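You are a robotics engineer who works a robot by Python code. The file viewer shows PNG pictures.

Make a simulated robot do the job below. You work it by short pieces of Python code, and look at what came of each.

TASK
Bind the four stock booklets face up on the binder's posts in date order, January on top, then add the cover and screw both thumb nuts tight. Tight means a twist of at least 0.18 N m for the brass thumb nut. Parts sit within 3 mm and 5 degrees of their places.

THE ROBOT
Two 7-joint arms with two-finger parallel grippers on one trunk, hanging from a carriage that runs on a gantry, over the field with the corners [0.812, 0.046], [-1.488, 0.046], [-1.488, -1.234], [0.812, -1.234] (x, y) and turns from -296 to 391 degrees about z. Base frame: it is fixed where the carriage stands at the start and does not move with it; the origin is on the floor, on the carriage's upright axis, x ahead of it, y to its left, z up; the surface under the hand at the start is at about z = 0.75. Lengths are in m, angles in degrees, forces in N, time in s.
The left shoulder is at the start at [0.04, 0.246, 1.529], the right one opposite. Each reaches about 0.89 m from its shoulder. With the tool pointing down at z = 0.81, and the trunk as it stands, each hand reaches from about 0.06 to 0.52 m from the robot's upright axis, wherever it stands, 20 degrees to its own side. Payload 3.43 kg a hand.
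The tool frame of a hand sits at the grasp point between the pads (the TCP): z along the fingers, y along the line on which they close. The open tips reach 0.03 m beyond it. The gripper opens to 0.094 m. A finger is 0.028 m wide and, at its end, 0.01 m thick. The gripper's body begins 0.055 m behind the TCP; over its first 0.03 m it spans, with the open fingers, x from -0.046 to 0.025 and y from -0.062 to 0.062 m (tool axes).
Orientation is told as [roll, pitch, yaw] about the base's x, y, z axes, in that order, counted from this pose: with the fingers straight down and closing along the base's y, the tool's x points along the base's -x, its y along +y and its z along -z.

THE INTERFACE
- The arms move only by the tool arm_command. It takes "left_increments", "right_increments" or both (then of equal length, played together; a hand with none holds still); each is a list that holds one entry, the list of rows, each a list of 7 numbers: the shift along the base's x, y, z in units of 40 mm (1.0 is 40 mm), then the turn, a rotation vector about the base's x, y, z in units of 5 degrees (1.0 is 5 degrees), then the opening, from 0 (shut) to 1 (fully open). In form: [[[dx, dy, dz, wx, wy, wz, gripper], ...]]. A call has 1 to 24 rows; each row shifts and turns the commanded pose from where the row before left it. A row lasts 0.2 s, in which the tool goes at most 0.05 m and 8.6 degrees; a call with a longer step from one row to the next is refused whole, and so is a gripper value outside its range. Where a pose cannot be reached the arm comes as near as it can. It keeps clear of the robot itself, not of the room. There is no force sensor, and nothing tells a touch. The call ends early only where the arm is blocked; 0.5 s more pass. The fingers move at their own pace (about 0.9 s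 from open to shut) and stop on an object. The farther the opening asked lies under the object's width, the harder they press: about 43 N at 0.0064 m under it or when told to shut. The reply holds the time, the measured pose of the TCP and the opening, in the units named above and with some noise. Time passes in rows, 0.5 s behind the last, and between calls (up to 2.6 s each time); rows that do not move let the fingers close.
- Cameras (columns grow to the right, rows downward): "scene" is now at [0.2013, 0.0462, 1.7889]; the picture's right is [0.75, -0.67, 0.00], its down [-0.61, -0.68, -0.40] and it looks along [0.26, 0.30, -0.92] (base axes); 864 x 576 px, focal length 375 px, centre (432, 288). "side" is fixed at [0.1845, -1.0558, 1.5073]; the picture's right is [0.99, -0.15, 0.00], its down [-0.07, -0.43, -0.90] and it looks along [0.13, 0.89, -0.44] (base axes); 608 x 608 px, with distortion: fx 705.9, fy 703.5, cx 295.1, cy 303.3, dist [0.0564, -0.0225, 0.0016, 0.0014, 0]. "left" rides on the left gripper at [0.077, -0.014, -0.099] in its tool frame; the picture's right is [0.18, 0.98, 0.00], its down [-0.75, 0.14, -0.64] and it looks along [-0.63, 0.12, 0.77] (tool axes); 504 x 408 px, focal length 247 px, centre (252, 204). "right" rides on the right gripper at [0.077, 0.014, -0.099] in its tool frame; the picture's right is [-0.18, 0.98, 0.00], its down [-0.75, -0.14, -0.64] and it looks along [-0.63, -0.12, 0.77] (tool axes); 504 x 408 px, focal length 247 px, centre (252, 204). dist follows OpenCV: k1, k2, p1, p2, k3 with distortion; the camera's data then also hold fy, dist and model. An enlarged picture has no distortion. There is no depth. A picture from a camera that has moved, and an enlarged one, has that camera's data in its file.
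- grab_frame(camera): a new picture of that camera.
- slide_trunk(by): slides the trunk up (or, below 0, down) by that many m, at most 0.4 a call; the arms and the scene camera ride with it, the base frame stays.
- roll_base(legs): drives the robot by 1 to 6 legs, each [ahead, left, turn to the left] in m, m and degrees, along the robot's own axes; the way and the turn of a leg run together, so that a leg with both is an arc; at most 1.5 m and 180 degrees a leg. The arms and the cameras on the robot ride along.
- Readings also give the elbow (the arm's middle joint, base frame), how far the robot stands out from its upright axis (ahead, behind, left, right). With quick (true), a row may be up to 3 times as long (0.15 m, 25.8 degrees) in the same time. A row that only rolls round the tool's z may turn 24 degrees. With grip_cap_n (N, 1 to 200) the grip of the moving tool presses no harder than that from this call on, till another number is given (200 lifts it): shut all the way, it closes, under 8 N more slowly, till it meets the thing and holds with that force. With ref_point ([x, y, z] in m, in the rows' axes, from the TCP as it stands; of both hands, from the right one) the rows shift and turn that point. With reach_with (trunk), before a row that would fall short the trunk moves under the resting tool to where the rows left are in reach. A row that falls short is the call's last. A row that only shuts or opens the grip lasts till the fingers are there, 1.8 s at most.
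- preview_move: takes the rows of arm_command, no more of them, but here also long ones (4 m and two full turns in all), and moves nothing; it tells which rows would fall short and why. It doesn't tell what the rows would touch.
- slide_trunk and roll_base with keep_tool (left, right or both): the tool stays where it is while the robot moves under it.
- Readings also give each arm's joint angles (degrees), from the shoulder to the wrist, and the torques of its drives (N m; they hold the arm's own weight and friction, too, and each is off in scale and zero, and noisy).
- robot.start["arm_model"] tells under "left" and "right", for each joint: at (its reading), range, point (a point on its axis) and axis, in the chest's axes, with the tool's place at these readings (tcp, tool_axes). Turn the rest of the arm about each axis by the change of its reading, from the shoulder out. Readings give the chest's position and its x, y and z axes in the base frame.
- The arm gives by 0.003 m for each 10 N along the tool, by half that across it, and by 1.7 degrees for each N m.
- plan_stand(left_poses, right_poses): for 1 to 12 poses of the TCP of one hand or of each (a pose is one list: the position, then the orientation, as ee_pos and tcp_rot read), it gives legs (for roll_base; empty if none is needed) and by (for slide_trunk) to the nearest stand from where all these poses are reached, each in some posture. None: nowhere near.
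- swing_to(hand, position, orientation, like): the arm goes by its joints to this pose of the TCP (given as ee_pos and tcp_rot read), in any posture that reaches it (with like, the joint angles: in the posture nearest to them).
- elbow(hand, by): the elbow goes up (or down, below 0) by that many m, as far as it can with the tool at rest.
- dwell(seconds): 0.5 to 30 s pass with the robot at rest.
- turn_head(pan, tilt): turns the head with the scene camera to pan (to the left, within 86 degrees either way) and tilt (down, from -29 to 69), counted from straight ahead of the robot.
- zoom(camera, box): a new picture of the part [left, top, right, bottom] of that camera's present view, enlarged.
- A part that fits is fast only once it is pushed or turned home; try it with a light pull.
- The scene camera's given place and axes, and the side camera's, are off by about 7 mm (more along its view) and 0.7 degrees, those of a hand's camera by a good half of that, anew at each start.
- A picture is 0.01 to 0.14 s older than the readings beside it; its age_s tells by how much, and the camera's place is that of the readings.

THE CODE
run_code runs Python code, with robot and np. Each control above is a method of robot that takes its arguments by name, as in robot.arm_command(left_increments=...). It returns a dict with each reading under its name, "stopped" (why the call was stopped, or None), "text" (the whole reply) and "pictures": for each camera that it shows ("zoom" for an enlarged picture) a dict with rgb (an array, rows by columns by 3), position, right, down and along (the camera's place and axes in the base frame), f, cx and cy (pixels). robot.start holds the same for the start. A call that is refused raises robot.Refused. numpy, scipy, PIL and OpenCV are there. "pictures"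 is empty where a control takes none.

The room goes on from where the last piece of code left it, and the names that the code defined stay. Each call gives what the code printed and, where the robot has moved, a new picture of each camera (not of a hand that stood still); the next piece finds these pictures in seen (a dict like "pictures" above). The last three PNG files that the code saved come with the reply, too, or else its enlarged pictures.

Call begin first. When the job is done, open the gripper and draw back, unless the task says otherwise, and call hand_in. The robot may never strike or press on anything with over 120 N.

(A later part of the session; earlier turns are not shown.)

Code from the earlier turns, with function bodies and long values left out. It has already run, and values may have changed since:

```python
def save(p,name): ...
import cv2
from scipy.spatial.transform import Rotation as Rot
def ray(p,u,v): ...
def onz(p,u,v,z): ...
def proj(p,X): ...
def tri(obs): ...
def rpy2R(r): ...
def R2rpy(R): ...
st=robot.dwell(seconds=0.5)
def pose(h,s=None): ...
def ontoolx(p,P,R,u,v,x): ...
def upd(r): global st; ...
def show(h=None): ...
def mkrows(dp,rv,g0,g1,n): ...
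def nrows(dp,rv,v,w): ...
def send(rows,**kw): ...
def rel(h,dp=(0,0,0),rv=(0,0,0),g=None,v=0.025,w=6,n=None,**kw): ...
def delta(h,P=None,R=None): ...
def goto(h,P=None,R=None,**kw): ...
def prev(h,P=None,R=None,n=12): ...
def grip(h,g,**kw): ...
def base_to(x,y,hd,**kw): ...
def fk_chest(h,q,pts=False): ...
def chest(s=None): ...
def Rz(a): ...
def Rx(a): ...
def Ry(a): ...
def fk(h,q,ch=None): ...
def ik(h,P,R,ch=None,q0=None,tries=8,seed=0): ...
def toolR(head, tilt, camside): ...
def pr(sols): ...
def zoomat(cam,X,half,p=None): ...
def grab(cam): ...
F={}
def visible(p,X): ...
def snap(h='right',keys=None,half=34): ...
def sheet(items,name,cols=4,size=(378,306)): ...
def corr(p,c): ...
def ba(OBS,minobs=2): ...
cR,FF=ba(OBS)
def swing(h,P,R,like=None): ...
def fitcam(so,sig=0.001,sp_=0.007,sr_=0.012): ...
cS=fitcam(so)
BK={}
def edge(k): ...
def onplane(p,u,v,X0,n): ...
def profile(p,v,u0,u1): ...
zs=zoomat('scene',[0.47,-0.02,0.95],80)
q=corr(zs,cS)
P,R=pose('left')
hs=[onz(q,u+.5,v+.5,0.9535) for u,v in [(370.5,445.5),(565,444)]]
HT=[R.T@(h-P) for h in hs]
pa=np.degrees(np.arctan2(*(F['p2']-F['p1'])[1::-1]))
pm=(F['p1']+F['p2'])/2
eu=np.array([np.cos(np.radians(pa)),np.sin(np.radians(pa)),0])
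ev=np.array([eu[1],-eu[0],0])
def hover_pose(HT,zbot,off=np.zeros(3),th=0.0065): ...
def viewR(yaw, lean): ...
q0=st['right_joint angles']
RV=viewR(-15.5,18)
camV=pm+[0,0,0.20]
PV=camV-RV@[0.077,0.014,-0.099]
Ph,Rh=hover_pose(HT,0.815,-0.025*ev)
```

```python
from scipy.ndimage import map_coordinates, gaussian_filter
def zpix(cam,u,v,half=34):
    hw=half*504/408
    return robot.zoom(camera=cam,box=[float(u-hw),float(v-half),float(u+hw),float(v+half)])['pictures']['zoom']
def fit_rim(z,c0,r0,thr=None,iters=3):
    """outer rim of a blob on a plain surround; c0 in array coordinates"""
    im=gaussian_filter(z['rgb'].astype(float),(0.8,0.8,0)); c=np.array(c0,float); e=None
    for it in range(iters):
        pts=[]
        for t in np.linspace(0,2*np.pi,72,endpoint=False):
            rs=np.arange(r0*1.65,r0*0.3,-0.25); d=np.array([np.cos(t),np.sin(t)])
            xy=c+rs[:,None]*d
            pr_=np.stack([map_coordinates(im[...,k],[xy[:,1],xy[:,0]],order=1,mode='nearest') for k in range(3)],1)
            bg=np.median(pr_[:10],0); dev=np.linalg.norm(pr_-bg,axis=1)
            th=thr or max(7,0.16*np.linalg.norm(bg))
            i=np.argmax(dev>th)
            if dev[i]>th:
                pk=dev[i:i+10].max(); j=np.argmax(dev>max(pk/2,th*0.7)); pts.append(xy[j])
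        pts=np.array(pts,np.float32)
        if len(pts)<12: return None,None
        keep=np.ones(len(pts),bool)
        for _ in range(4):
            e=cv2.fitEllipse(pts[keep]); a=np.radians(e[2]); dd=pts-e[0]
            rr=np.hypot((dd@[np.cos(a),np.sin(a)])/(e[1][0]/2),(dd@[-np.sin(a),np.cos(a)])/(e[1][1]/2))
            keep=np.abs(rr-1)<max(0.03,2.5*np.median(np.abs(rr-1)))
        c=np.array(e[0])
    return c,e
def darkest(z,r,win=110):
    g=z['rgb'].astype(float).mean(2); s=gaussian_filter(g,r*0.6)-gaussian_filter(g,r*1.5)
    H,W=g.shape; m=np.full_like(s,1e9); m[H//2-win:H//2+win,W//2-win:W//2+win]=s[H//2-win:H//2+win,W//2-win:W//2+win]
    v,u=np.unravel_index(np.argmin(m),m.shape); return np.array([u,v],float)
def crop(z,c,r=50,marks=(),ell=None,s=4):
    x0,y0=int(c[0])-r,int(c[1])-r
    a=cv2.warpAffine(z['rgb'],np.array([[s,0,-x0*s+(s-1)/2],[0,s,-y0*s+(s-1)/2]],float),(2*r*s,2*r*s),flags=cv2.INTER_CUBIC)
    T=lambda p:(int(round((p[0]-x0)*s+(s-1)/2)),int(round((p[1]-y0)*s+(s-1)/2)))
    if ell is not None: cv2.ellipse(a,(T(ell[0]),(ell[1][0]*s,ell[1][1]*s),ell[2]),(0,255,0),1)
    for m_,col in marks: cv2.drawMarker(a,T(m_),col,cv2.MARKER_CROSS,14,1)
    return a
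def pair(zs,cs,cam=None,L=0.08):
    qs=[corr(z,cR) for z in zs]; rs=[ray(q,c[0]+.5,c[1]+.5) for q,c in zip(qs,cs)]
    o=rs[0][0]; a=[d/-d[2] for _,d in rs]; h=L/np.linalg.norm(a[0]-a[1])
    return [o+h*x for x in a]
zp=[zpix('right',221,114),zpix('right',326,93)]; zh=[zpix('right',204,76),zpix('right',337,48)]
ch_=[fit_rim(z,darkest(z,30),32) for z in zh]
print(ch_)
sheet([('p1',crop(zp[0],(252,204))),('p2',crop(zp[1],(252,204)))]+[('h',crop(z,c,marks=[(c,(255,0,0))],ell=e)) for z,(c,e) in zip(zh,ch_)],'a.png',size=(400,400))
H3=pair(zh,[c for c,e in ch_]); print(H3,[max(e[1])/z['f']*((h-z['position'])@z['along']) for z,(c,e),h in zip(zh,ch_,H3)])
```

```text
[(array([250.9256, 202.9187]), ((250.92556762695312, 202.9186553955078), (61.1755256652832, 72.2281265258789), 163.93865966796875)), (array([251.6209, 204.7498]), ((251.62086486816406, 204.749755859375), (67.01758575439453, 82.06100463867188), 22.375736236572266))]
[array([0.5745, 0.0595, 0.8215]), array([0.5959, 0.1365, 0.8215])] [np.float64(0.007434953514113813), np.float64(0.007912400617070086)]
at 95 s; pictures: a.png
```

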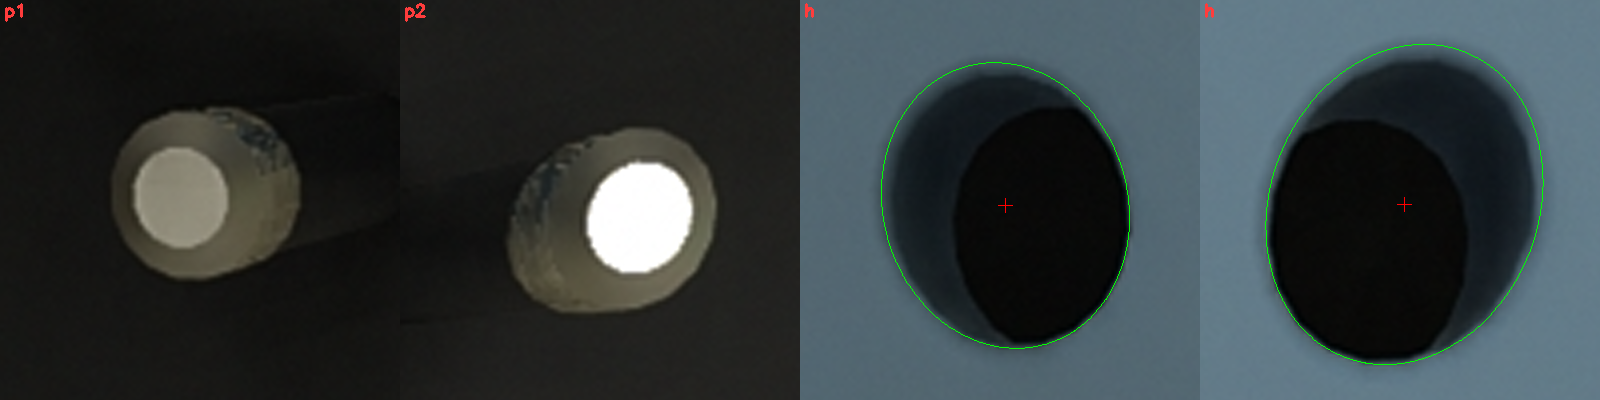

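```python
from scipy.ndimage import label
def tip(z,c0=None,r=40):
    g=gaussian_filter(z['rgb'].astype(float).mean(2),1.0); s=gaussian_filter(g,6)
    if c0 is None:
        m=np.zeros_like(s); m[104:304,152:352]=s[104:304,152:352]; v,u=np.unravel_index(np.argmax(m),m.shape)
    else: u,v=int(c0[0]),int(c0[1])
    val=np.median(g[v-3:v+4,u-3:u+4]); lab,_=label(np.abs(g-val)<0.13*val); ys,xs=np.nonzero(lab==lab[v,u])
    return np.array([xs.mean(),ys.mean()]),2*np.sqrt(len(xs)/np.pi)
tp=[tip(z) for z in zp]; print(tp)
PT=pair(zp,[t[0] for t in tp]); print(PT)
def offs(H3,PT):
    dm=(PT[0]+PT[1])/2-(H3[0]+H3[1])/2
    da=np.degrees(np.arctan2(*(PT[1]-PT[0])[1::-1])-np.arctan2(*(H3[1]-H3[0])[1::-1]))
    return dm,da
def align(H3,PT,dz,**kw):
    dm,da=offs(H3,PT); P,R=pose('left'); hm=(H3[0]+H3[1])/2
    dp=dm*[1,1,0]+(hm-P)-Rz(da)@(hm-P); dp[2]=dz
    print('move',dp*1000,'turn',da); return rel('left',dp,[0,0,da],**kw)
def holes(Hg,r0=None,show_=True,name='a.png'):
    p=corr(grab('right'),cR); zs=[];cs=[];es=[]
    for h in Hg:
        z=zpix('right',*proj(p,h)); r=r0 or 0.0036*z['f']/((h-p['position'])@p['along'])
        c,e=fit_rim(z,darkest(z,r*0.8,60) if show_!='center' else (251.5,203.5),r); zs.append(z);cs.append(c);es.append(e)
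    return pair(zs,cs),zs,cs,es
def vis(zs,cs,es,PT,name='a.png'):
    sheet([('h',crop(z,c,r=70,marks=[(c,(255,0,0)),(proj(corr(z,cR),t)-.5,(255,255,0))],ell=e)) for z,c,e,t in zip(zs,cs,es,PT)],name,cols=2,size=(480,480))
gap=H3[0][2]-0.0065-PT[0][2]; print('gap',gap)
align(H3,PT,-(gap-0.005),v=0.006); show('left')
H3,zs_,cs_,es_=holes([t+[0,0,0.0115] for t in PT],show_='center'); print(H3,offs(H3,PT)); vis(zs_,cs_,es_,PT)
save(robot.zoom(camera='left',box=[140,110,290,230])['pictures']['zoom'],'b.png')
```

```text
[(array([246.9518, 203.1108]), np.float64(22.98683125324351)), (array([261.5, 208. ]), np.float64(24.926710529686012))]
[array([0.5968, 0.0525, 0.7922]), array([0.618 , 0.1296, 0.7922])]
gap 0.022771998573910546
move [ 22.534   -7.1799 -17.772 ] turn 0.17611178373542052
left [0.5393, -0.0056, 0.7996] [90.2, 0.1, -14.5] op 0.0061 q [-9.7, 1.5, -51.5, 80.9, 38.6, 17.3, -85.2] elb [0.2605, -0.4164, 0.9315]
[array([0.596 , 0.0523, 0.8027]), array([0.6167, 0.1296, 0.8027])] (array([ 0.0011,  0.0001, -0.0105]), np.float64(-0.4315852161787968))
at 97 s; pictures: scene, left, side, a.png, b.png
```

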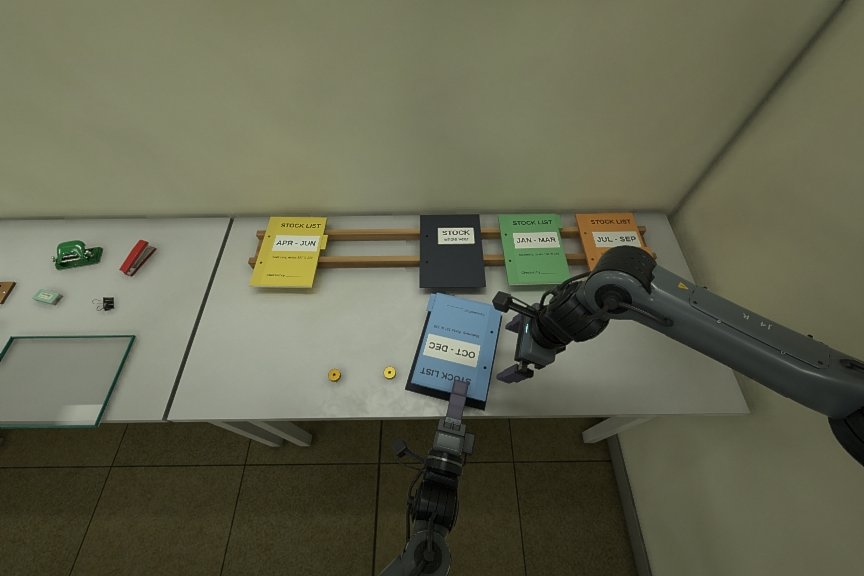

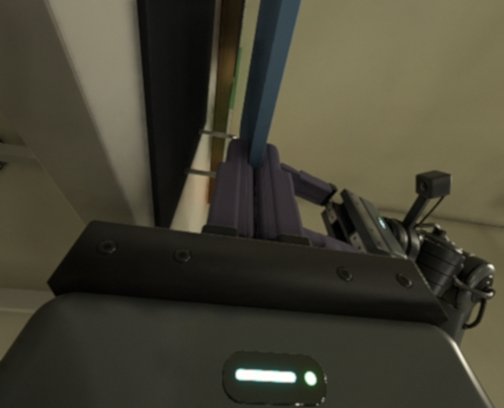

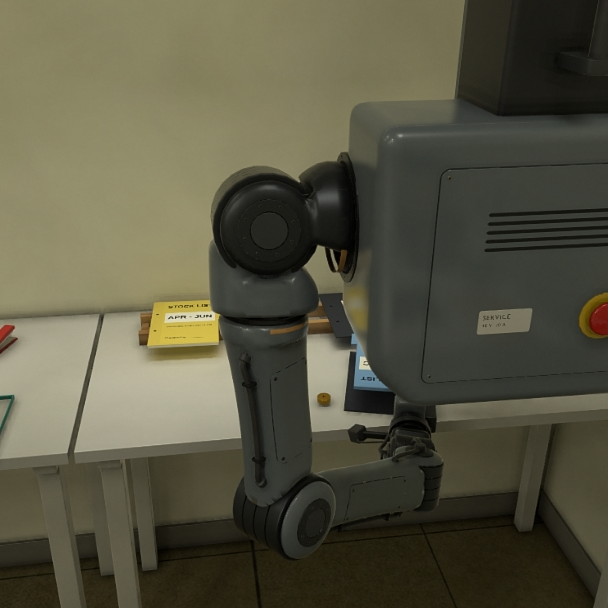

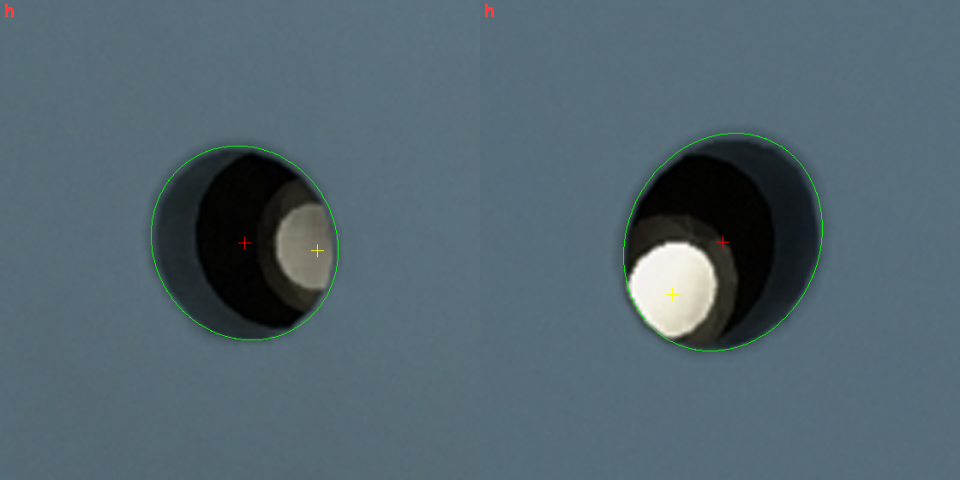

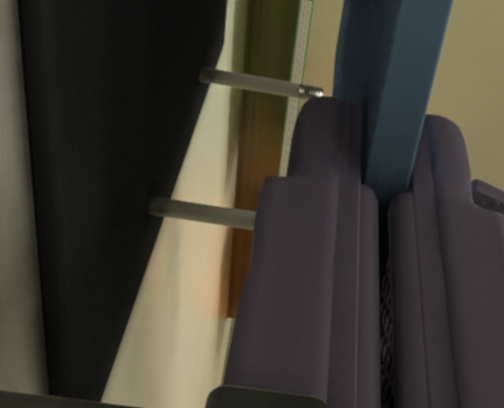

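```python
align(H3,PT,-0.002,n=2)
H3,zs_,cs_,es_=holes([t+[0,0,0.0085] for t in PT],show_='center'); print(H3,offs(H3,PT))
dm,da=offs(H3,PT)
if np.linalg.norm(dm[:2])<0.0008 and abs(da)<0.6:
    align(H3,PT,-0.006,n=4); show('left')
    H3,zs_,cs_,es_=holes([t+[0,0,0.0025] for t in PT],show_='center'); print(H3,offs(H3,PT))
vis(zs_,cs_,es_,PT); print(st['left_joint torques'])
```

```text
move [ 0.3446  0.6115 -2.    ] turn -0.4315852161787968
[array([0.5974, 0.0533, 0.8011]), array([0.6188, 0.1303, 0.8011])] (array([-0.0007, -0.0008, -0.0089]), np.float64(0.13035383101913206))
[6.12, -6.27, -1.33, 10.04, 0.17, 1.42, -0.06]
at 98 s; pictures: scene, side, a.png
```

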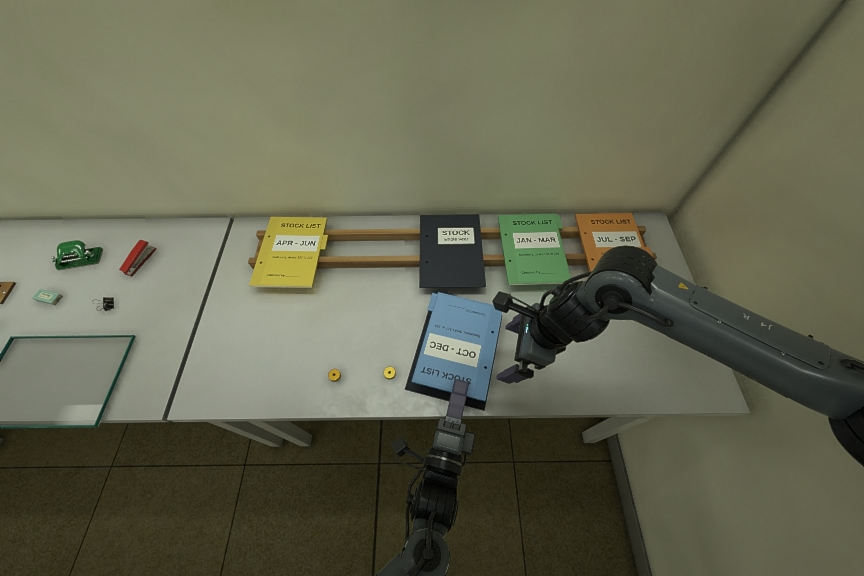

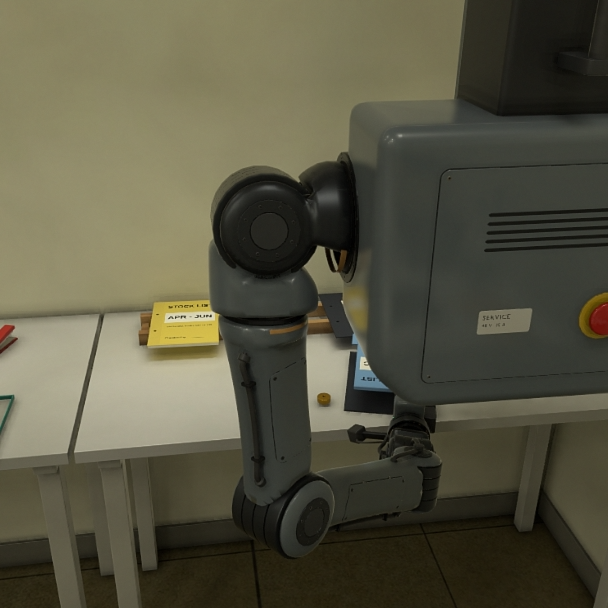

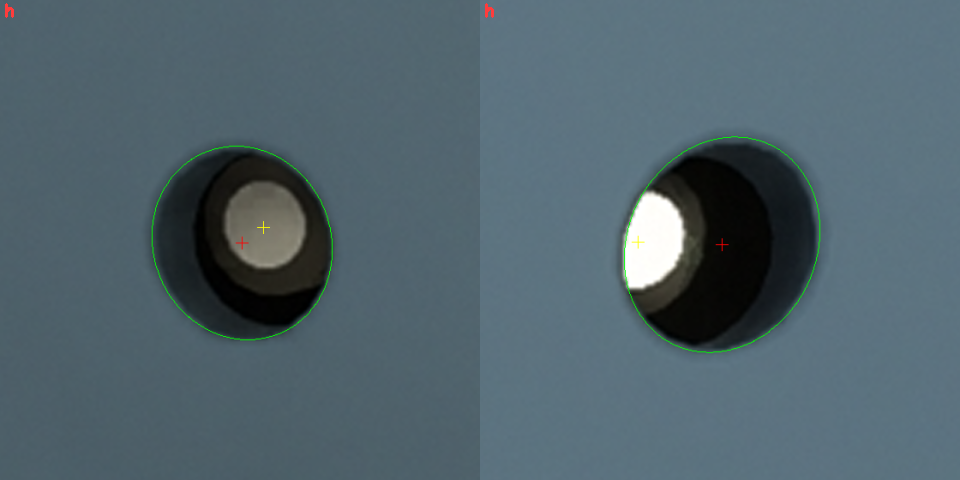

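```python
for it in range(4):
    dm,da=offs(H3,PT)
    if np.linalg.norm(dm[:2])<0.0005: break
    rel('left',[dm[0]*0.7,dm[1]*0.7,0],n=1)
    H3,zs_,cs_,es_=holes([t+[0,0,0.0085] for t in PT],show_='center'); print(offs(H3,PT),st['left_ee_pos'],st['left_tcp_rot'])
dm,da=offs(H3,PT)
if np.linalg.norm(dm[:2])<0.0008 and abs(da)<0.6:
    rel('left',[0,0,-0.007],n=5); show('left')
    H3,zs_,cs_,es_=holes([t+[0,0,0.002] for t in PT],show_='center'); print(H3,offs(H3,PT))
vis(zs_,cs_,es_,PT); print(st['left_joint torques'])
```

```text
(array([-0.0007, -0.0007, -0.0089]), np.float64(0.13552211455650068)) [0.539, -0.0043, 0.7976] [90.4, 0.1, -15.2]
(array([ 0.0006, -0.0007, -0.0093]), np.float64(0.12280714980286364)) [0.5389, -0.0037, 0.799] [90.4, 0.1, -15.2]
(array([ 0.0005,  0.0006, -0.0094]), np.float64(0.10397799964892852)) [0.5393, -0.0059, 0.7994] [90.4, 0.1, -15.2]
(array([ 0.0005,  0.0005, -0.0095]), np.float64(0.10484608007414876)) [0.5394, -0.0058, 0.7995] [90.4, 0.1, -15.2]
left [0.54, -0.0044, 0.7928] [90.3, -0.1, -15.1] op 0.0061 q [-9.3, 1.2, -51.2, 79.0, 38.1, 18.3, -84.3] elb [0.2632, -0.4132, 0.931]
[array([0.5975, 0.0522, 0.7942]), array([0.6188, 0.1293, 0.7942])] (array([-0.0007,  0.0003, -0.002 ]), np.float64(0.09737913499647963))
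[5.17, -6.35, -1.73, 9.93, 0.32, 1.51, -0.1]
at 101 s; pictures: scene, left, side, a.png
```

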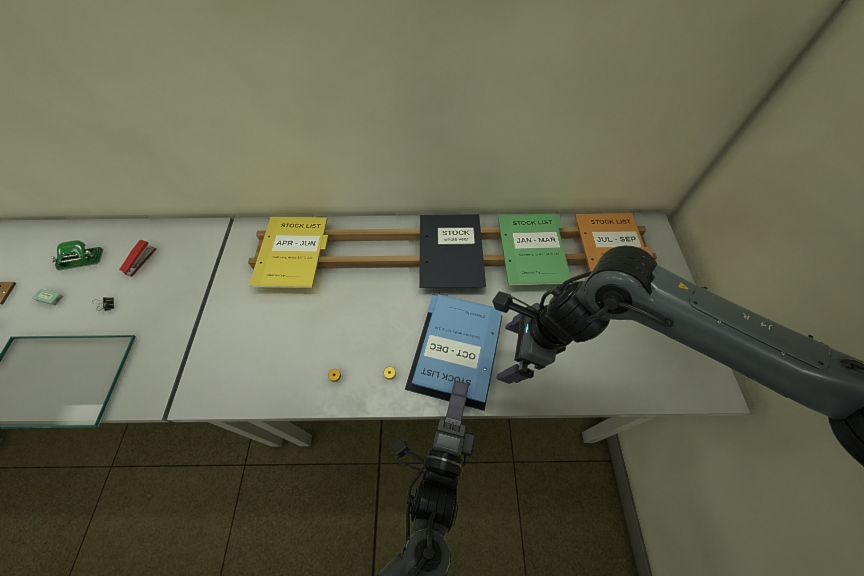

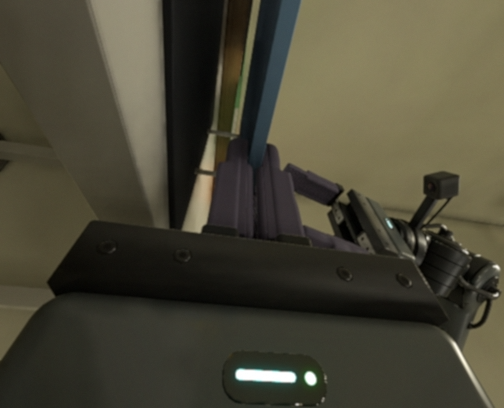

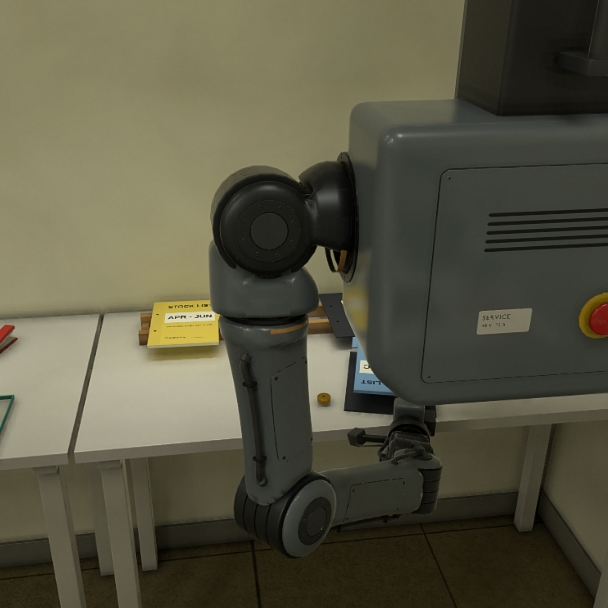

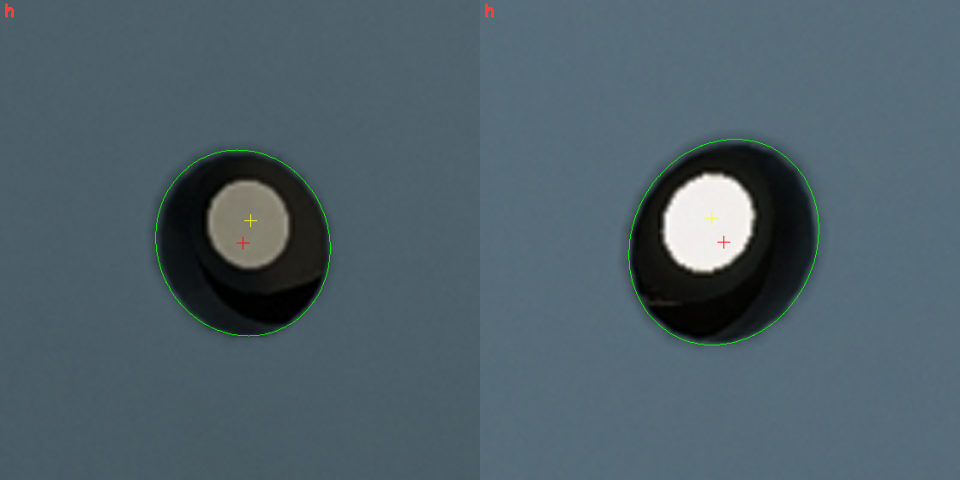

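```python
rel('left',[-0.0002,0,-0.010],n=6); show('left'); print(st['left_joint torques'])
tp2=[tip(zpix('right',221,114)),tip(zpix('right',326,93))]; print(tp2)
rel('left',[0,0,-0.0095],-2.5*ev,n=8); show('left'); print(st['left_joint torques'])
tp2=[tip(zpix('right',221,114)),tip(zpix('right',326,93))]; print(tp2)
save(robot.zoom(camera='left',box=[140,20,360,200])['pictures']['zoom'],'b.png')
save(robot.zoom(camera='right',box=[170,20,380,190])['pictures']['zoom'],'a.png')
```

```text
left [0.5403, -0.0043, 0.7806] [90.3, -0.1, -15.1] op 0.0061 q [-8.9, 0.5, -50.8, 76.2, 38.1, 19.9, -83.3] elb [0.2677, -0.4132, 0.9296]
[5.04, -6.34, -1.71, 9.99, 0.33, 1.42, -0.09]
[(array([247.4371, 199.8694]), np.float64(23.152404806704283)), (array([261.8527, 204.9813]), np.float64(24.77299861870477))]
left [0.5397, -0.0061, 0.7732] [88.1, 0.1, -15.0] op 0.0061 q [-9.0, 0.5, -50.6, 76.2, 37.6, 17.9, -83.4] elb [0.2677, -0.4132, 0.9296]
[6.01, -7.3, -1.46, 9.51, 0.36, 1.57, -0.05]
[(array([248.1723, 201.1262]), np.float64(22.903595622322865)), (array([262.7019, 206.3458]), np.float64(24.798683434954437))]
at 104 s; pictures: scene, left, side, b.png, a.png
```

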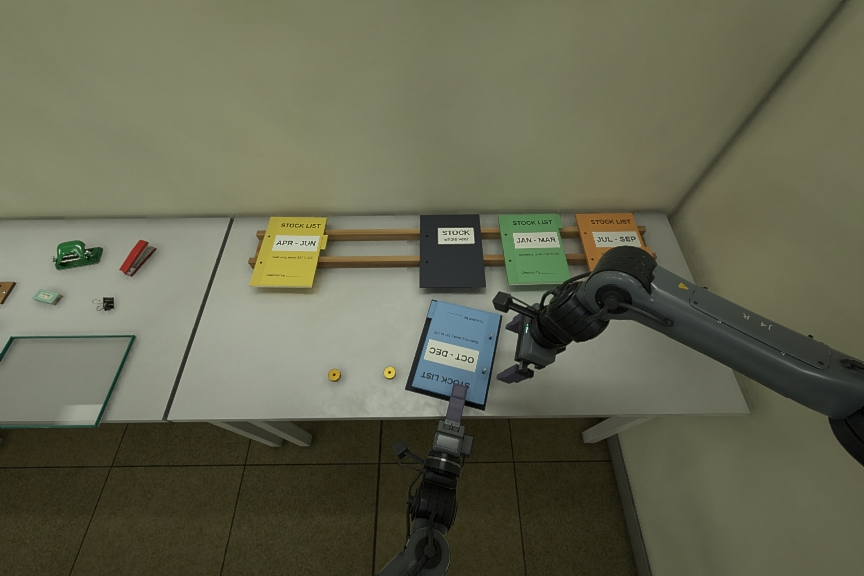

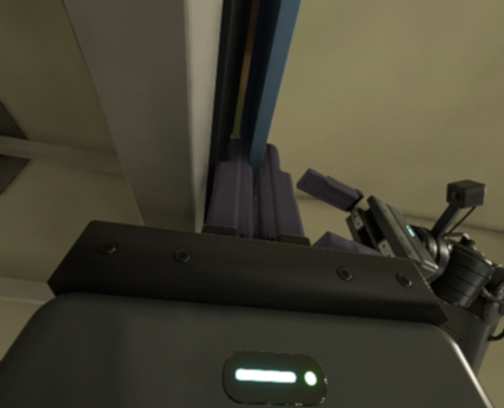

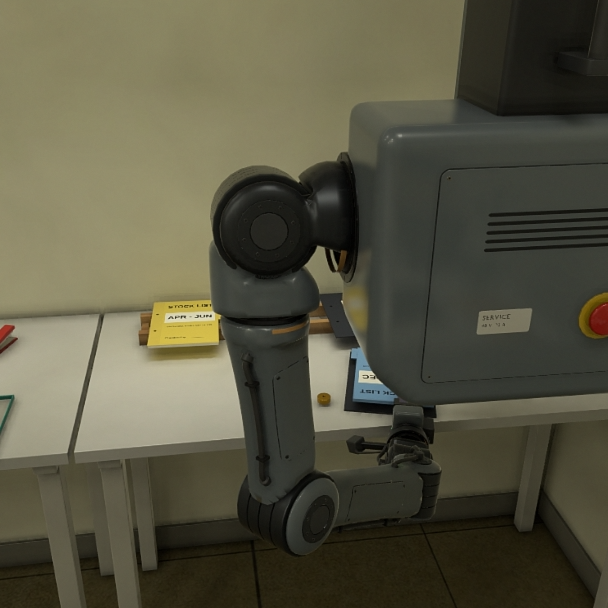

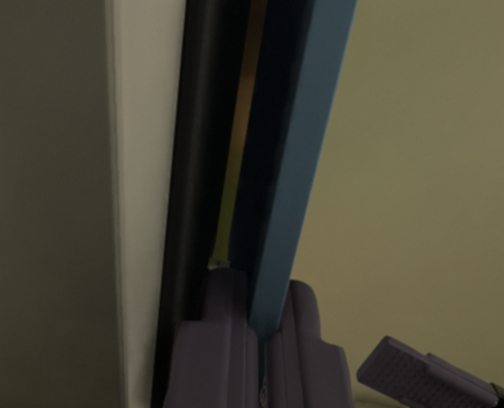

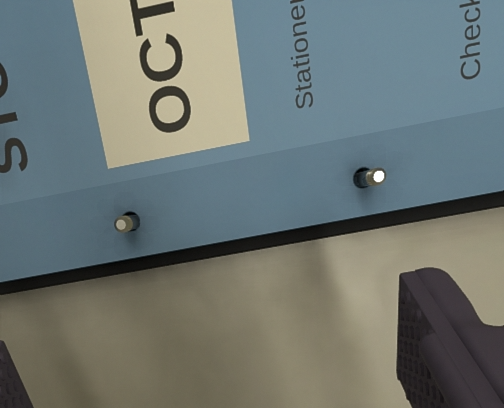

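```python
rel('left',[0,0,0.003],g=0.016/0.094,n=4); rel('left',n=3); show('left')
rel('left',-0.05*eu,v=0.004); show('left')
save(robot.zoom(camera='left',box=[140,20,360,200])['pictures']['zoom'],'b.png')
save(robot.zoom(camera='right',box=[130,0,420,200])['pictures']['zoom'],'a.png')
print([tip(zpix('right',221,114)),tip(zpix('right',326,93))])
```

```text
left [0.5388, -0.0046, 0.7763] [88.2, 0.1, -14.9] op 0.0152 q [-9.0, 0.7, -50.6, 76.9, 37.7, 17.6, -83.6] elb [0.2664, -0.4118, 0.9312]
left [0.5264, -0.0527, 0.7751] [88.2, 0.0, -15.0] op 0.015 q [-14.9, 4.2, -52.6, 82.2, 40.0, 19.6, -84.5] elb [0.248, -0.4476, 0.9336]
[(array([128.1953,  93.3665]), np.float64(194.97791240728392)), (array([420.8848, 226.6134]), np.float64(273.58715817147925))]
at 109 s; pictures: scene, left, side, b.png, a.png
```

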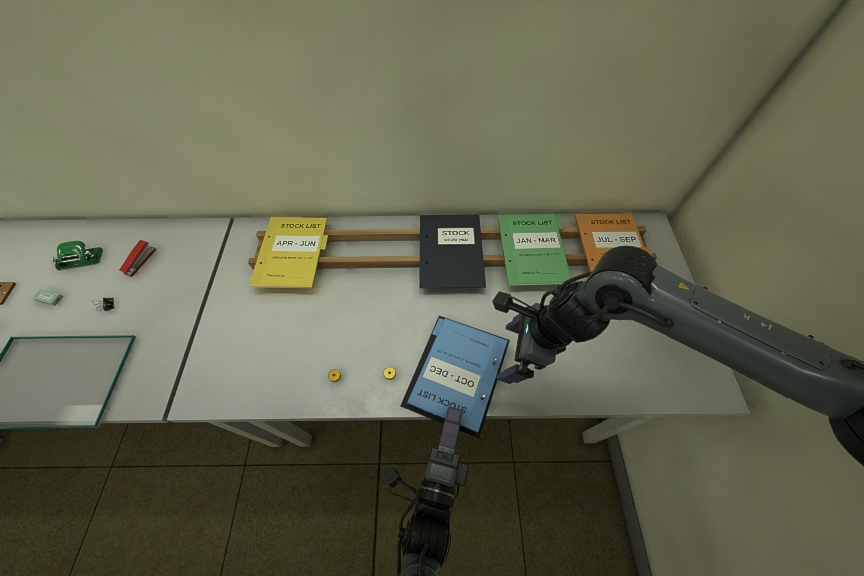

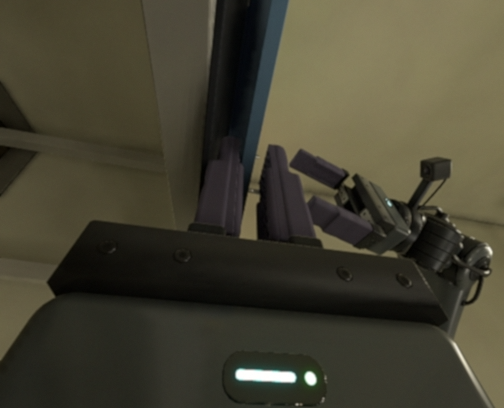

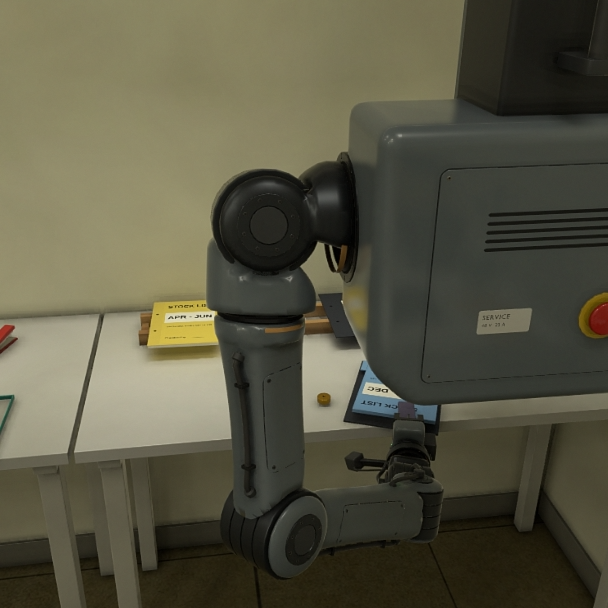

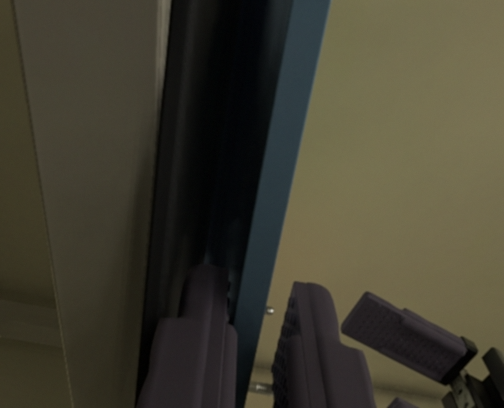

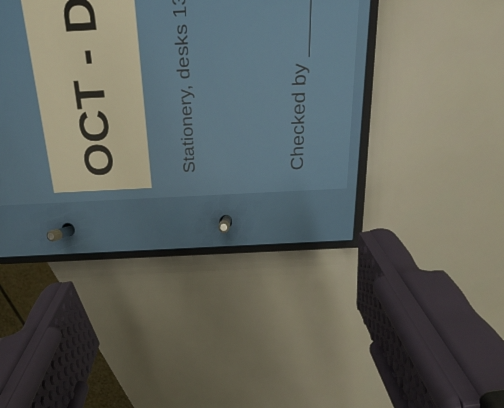

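```python
PT0=[p.copy() for p in PT]
zq=[zpix('right',156,126),zpix('right',257,121)]
tq=[tip(zq[0],None),tip(zq[1],None)]; print(tq)
sheet([('p',crop(z,(252,204),r=100,s=2)) for z in zq]+[('l',robot.zoom(camera='left',box=[175,100,275,181])['pictures']['zoom']),('s',zoomat('side',[0.52,-0.04,0.76],50))],'a.png',cols=2,size=(600,600))
save(zoomat('scene',[0.53,0.06,0.76],80),'b.png'); print(st['left_joint torques'])
```

```text
[(array([375.253 ,  59.1339]), np.float64(162.19641017395526)), (array([262.0821, 262.2974]), np.float64(22.283703068536735))]
[0.14, -3.99, -2.29, 7.1, 0.11, 0.42, -0.11]
at 109 s; pictures: a.png, b.png
```

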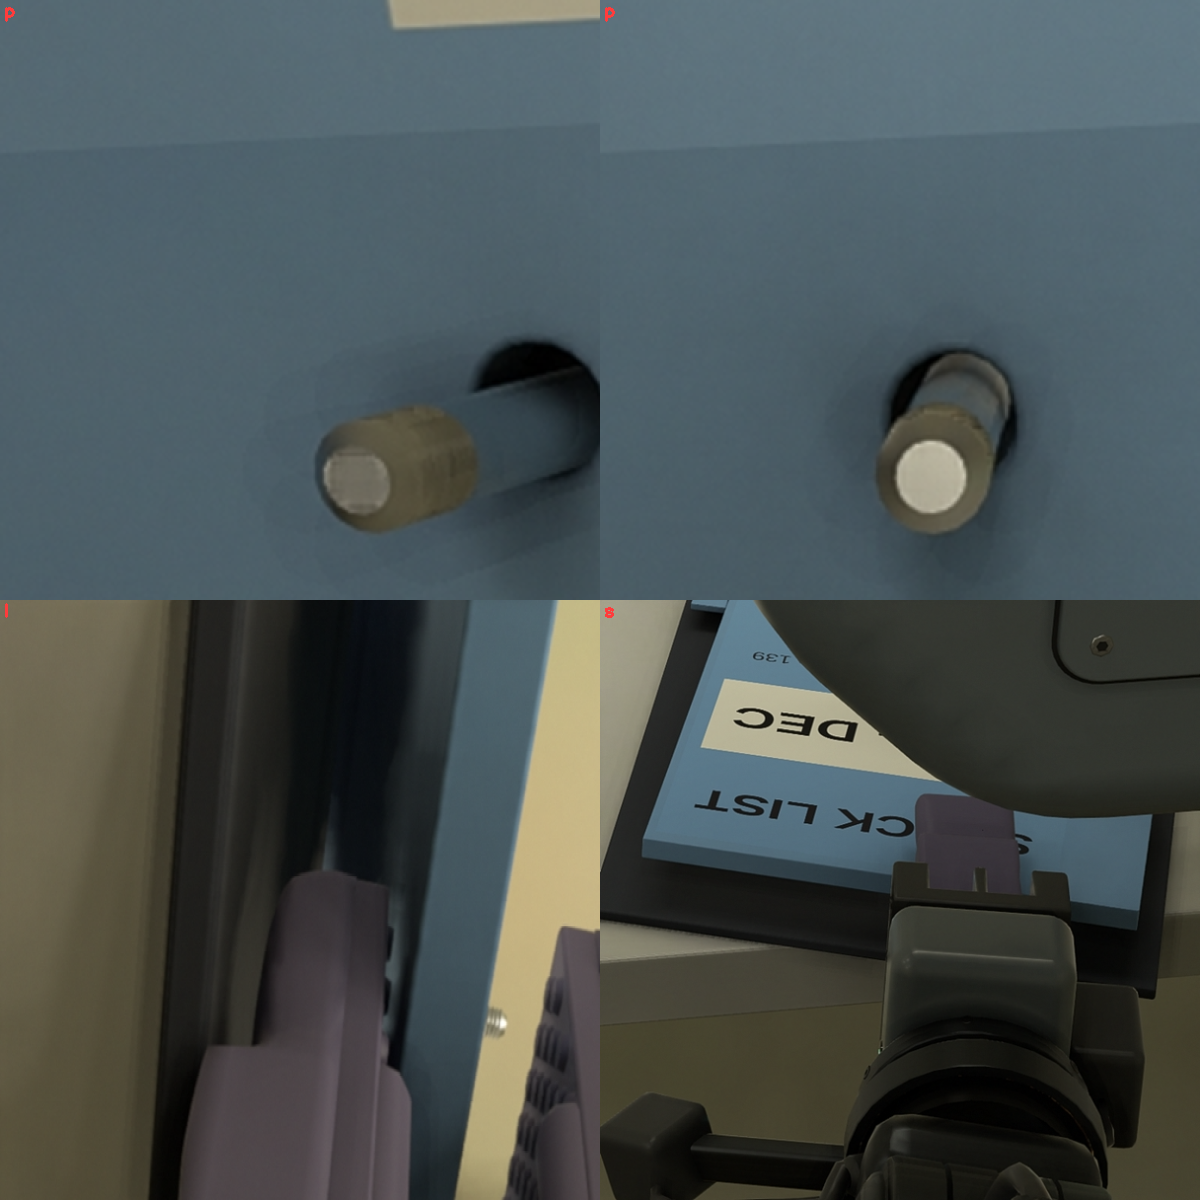

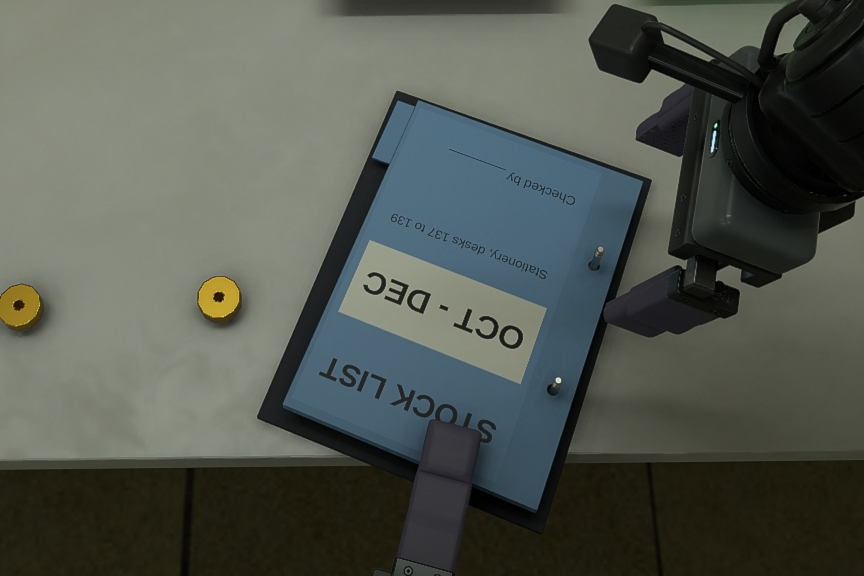

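```python
PTn=pair(zq,[np.array([270.7,264.3]),tq[1][0]]); print(PTn,offs(PTn,PT0))
rel('left',[0,0,-0.001],g=0.0,n=5,grip_cap_n=25); rel('left',n=3); show('left')
dm,da=offs(PTn,PT0); P,R=pose('left'); hm=(PTn[0]+PTn[1])/2
print(dm,da)
r=rel('left',dm*[1,1,0],[0,0,da],n=20,ref_point=[float(x) for x in (hm-P)*[1,1,0]]); show('left')
zq=[zpix('right',221,114),zpix('right',326,93)]
sheet([('p',crop(z,(252,204),r=100,s=2)) for z in zq],'a.png',cols=2,size=(400,400))
```

```text
[array([ 0.5908, -0.0005,  0.7942]), array([0.6209, 0.0736, 0.7942])] (array([ 0.0016,  0.0545, -0.002 ]), np.float64(6.693627246507816))
left [0.5263, -0.0538, 0.7738] [87.7, 0.1, -15.0] op 0.0062 q [-14.9, 4.1, -52.6, 82.2, 39.8, 19.1, -84.6] elb [0.2457, -0.4489, 0.9369]
[ 0.0016  0.0545 -0.002 ] 6.693627246507816
left [0.5402, -0.0076, 0.7752] [88.0, -0.1, -8.7] op 0.0062 q [-10.4, -4.2, -49.0, 73.5, 42.5, 20.1, -84.6] elb [0.2947, -0.4189, 0.933]
at 117 s; pictures: scene, left, side, a.png
```

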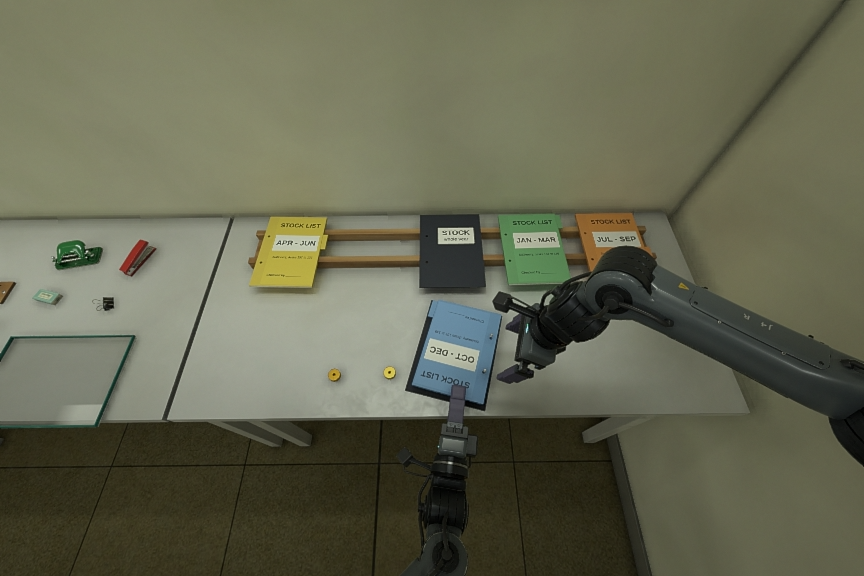

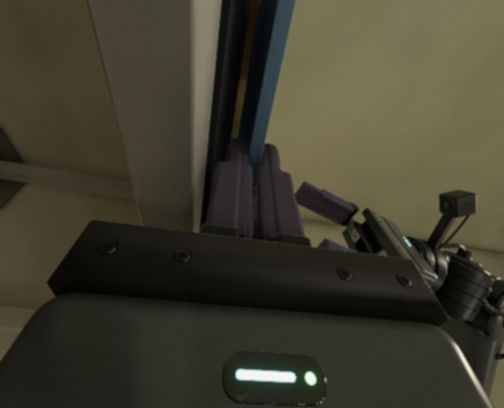

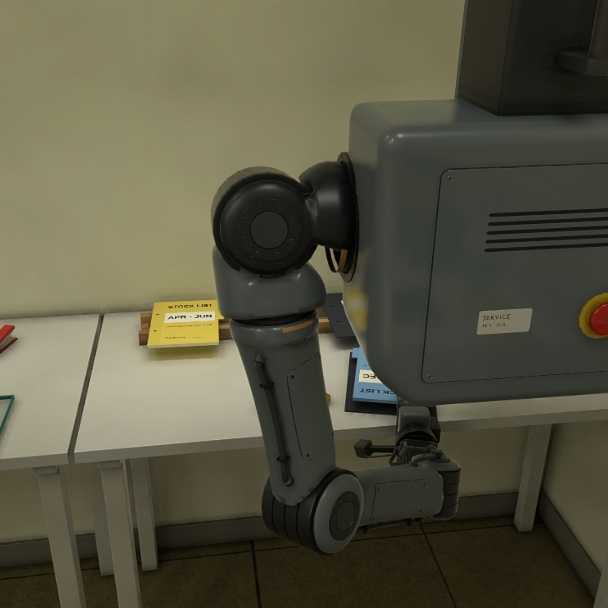

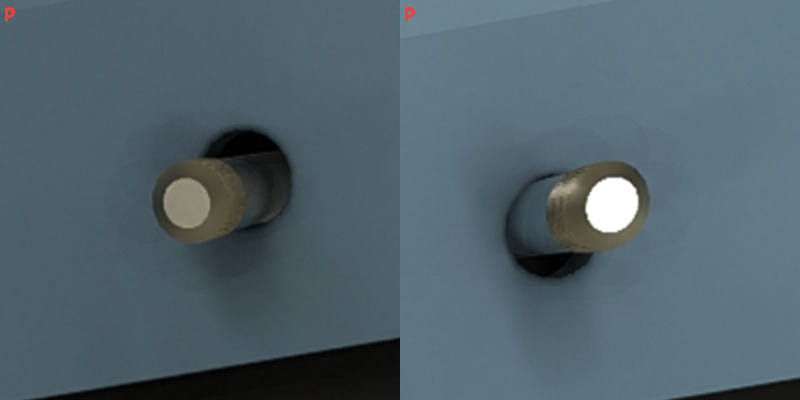

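```python
def jac(h,q):
    P0,R0_,_=fk(h,q); J=np.zeros((6,7))
    for i in range(7):
        qq=np.array(q,float); qq[i]+=0.1; P1,R1,_=fk(h,qq)
        J[:3,i]=(P1-P0)/np.radians(0.1); J[3:,i]=Rot.from_matrix(R1@R0_.T).as_rotvec()/np.radians(0.1)
    return J
def torq(h,n=4):
    T=[np.array(st[h+'_joint torques'])]
    for i in range(n-1): T.append(np.array(upd(robot.dwell(seconds=0.5))[h+'_joint torques']))
    return np.mean(T,0)
TW=np.array([1/0.25,1/0.25,1/0.15,1/0.2,1/0.08,1/0.06,1/0.05])
def force(h,dT):
    J=jac(h,st[h+'_joint angles'])[:3]
    return -np.linalg.lstsq(J.T*TW[:,None],dT*TW,rcond=None)[0]   # force on the tool
rel('left',[0,0,0.004],g=0.016/0.094,n=4,grip_cap_n=40); rel('left',n=3); show('left')
Q=PT0[1]+0.045*eu-0.035*ev
def tipP(Q,z,R): 
    P=np.array([Q[0],Q[1],z])-R@[0,0,0.03]; P[2]+=0.003; return P
goto('right',tipP(Q,0.83,RV),RV,g=0.0); goto('right',tipP(Q,0.772,RV),RV,v=0.012); show('right')
rel('right',[0,0,-0.002],n=2); T0=torq('right')
for i in range(10):
    rel('right',[0,0,-0.0015],n=1); f=force('right',torq('right',2)-T0); print(st['right_ee_pos'],f.round(1))
    if f[2]>4: break
save(robot.zoom(camera='right',box=[160,60,340,200])['pictures']['zoom'],'a.png')
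```

```text
left [0.5401, -0.0074, 0.7794] [88.3, 0.1, -8.4] op 0.0166 q [-10.5, -4.4, -49.1, 74.2, 43.0, 19.8, -85.2] elb [0.2963, -0.4172, 0.9339]
right [0.6037, 0.181, 0.8033] [0.4, 18.0, -15.4] op 0.0001 q [67.8, 19.5, -88.2, 55.1, -59.4, -1.7, -133.4] elb [0.8232, -0.0738, 1.146]
[0.6043, 0.1816, 0.8018] [ 0.6 -0.   0.2]
[0.6048, 0.1799, 0.799] [0.3 0.  0.2]
[0.604, 0.1788, 0.7961] [ 0.  -0.6  1.2]
[0.6036, 0.1812, 0.7963] [ 0.3 -0.1  1.5]
[0.6036, 0.1812, 0.7963] [ 0.5 -1.   3.1]
[0.6036, 0.1813, 0.7961] [ 1.  -2.5  7.4]
at 129 s; pictures: scene, right, left, side, a.png
```

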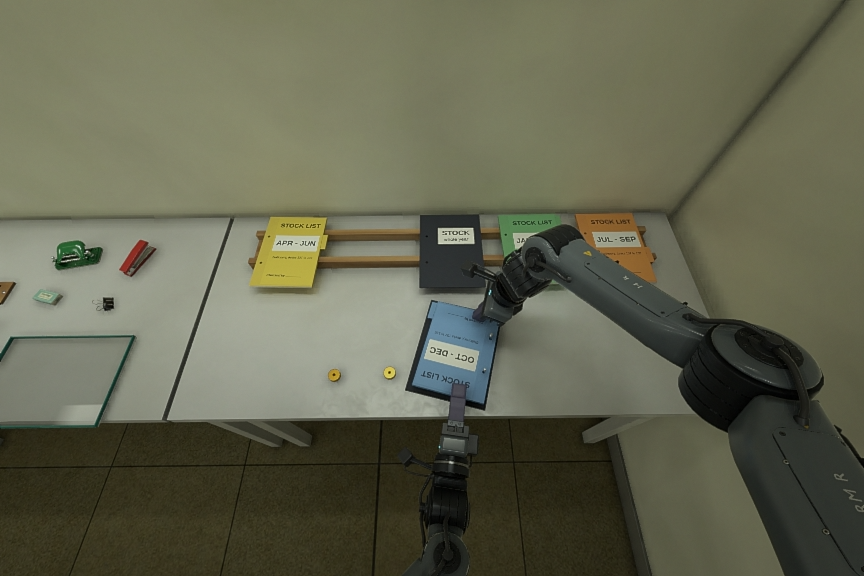

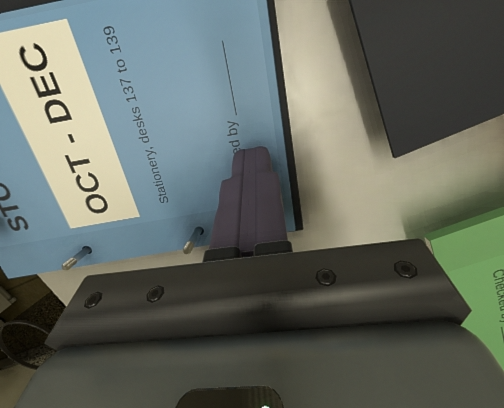

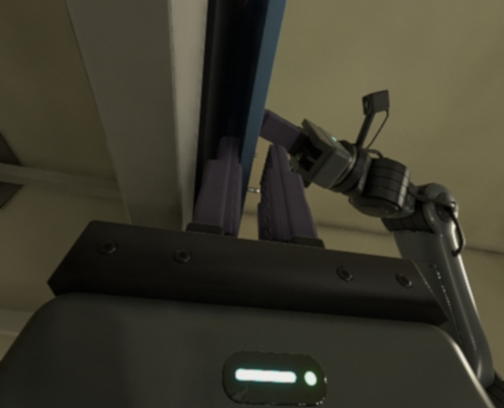

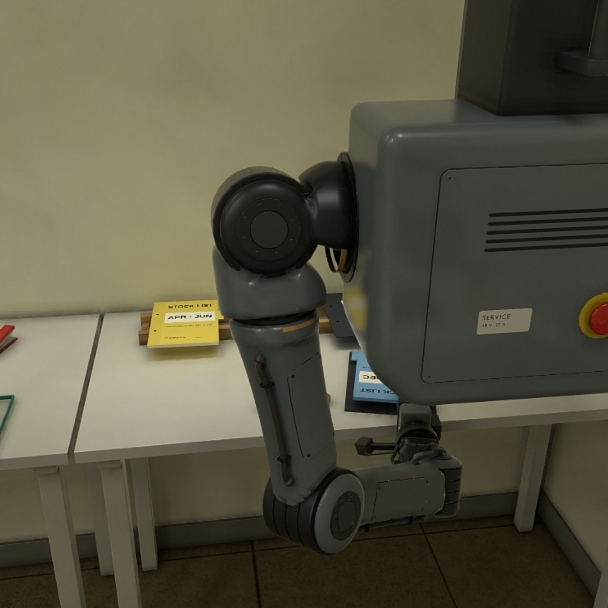

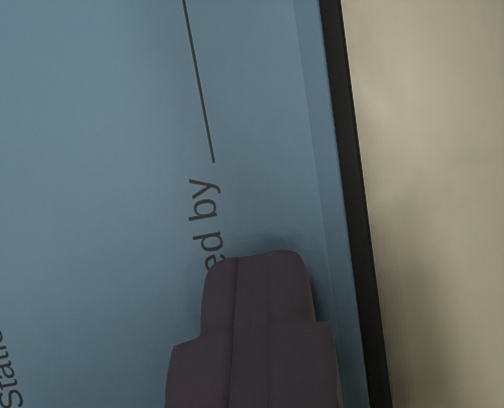

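```python
def shift(a,b):
    A=np.float32(cv2.cvtColor(a['rgb'],cv2.COLOR_RGB2GRAY));B=np.float32(cv2.cvtColor(b['rgb'],cv2.COLOR_RGB2GRAY))
    w=cv2.createHanningWindow(A.shape[::-1],cv2.CV_32F)
    return np.array(cv2.phaseCorrelate(A,B,w)[0])
def corner(): return zoomat('scene',BK['bind'][0]+0.02*eu+0.02*ev,48)
def crn(z): 
    d=dict(z); d['rgb']=z['rgb'][288-110:288+110,432-110:432+110]; return d
c0=corner()
P,R=pose('left'); back=-R[:,2]*[1,1,0]; back/=np.linalg.norm(back)
rel('left',0.012*back,v=0.003); c1=corner(); s=shift(crn(c0),crn(c1)); print(s)
if np.linalg.norm(s)<8:
    rel('left',0.035*back,v=0.003); c1=corner(); print(shift(crn(c0),crn(c1)))
show('left'); print(force('right',torq('right',2)-T0))
save(robot.zoom(camera='left',box=[140,20,360,200])['pictures']['zoom'],'b.png')
```

```text
[1.1587 1.1364]
[ 1.1772 16.2995]
left [0.5346, -0.0556, 0.7779] [88.4, 0.1, -8.3] op 0.0163 q [-16.1, -2.0, -51.5, 78.6, 45.4, 22.2, -86.0] elb [0.282, -0.4512, 0.9405]
[ 0.4192 -1.3836  4.4192]
at 133 s; pictures: scene, left, side, b.png
```

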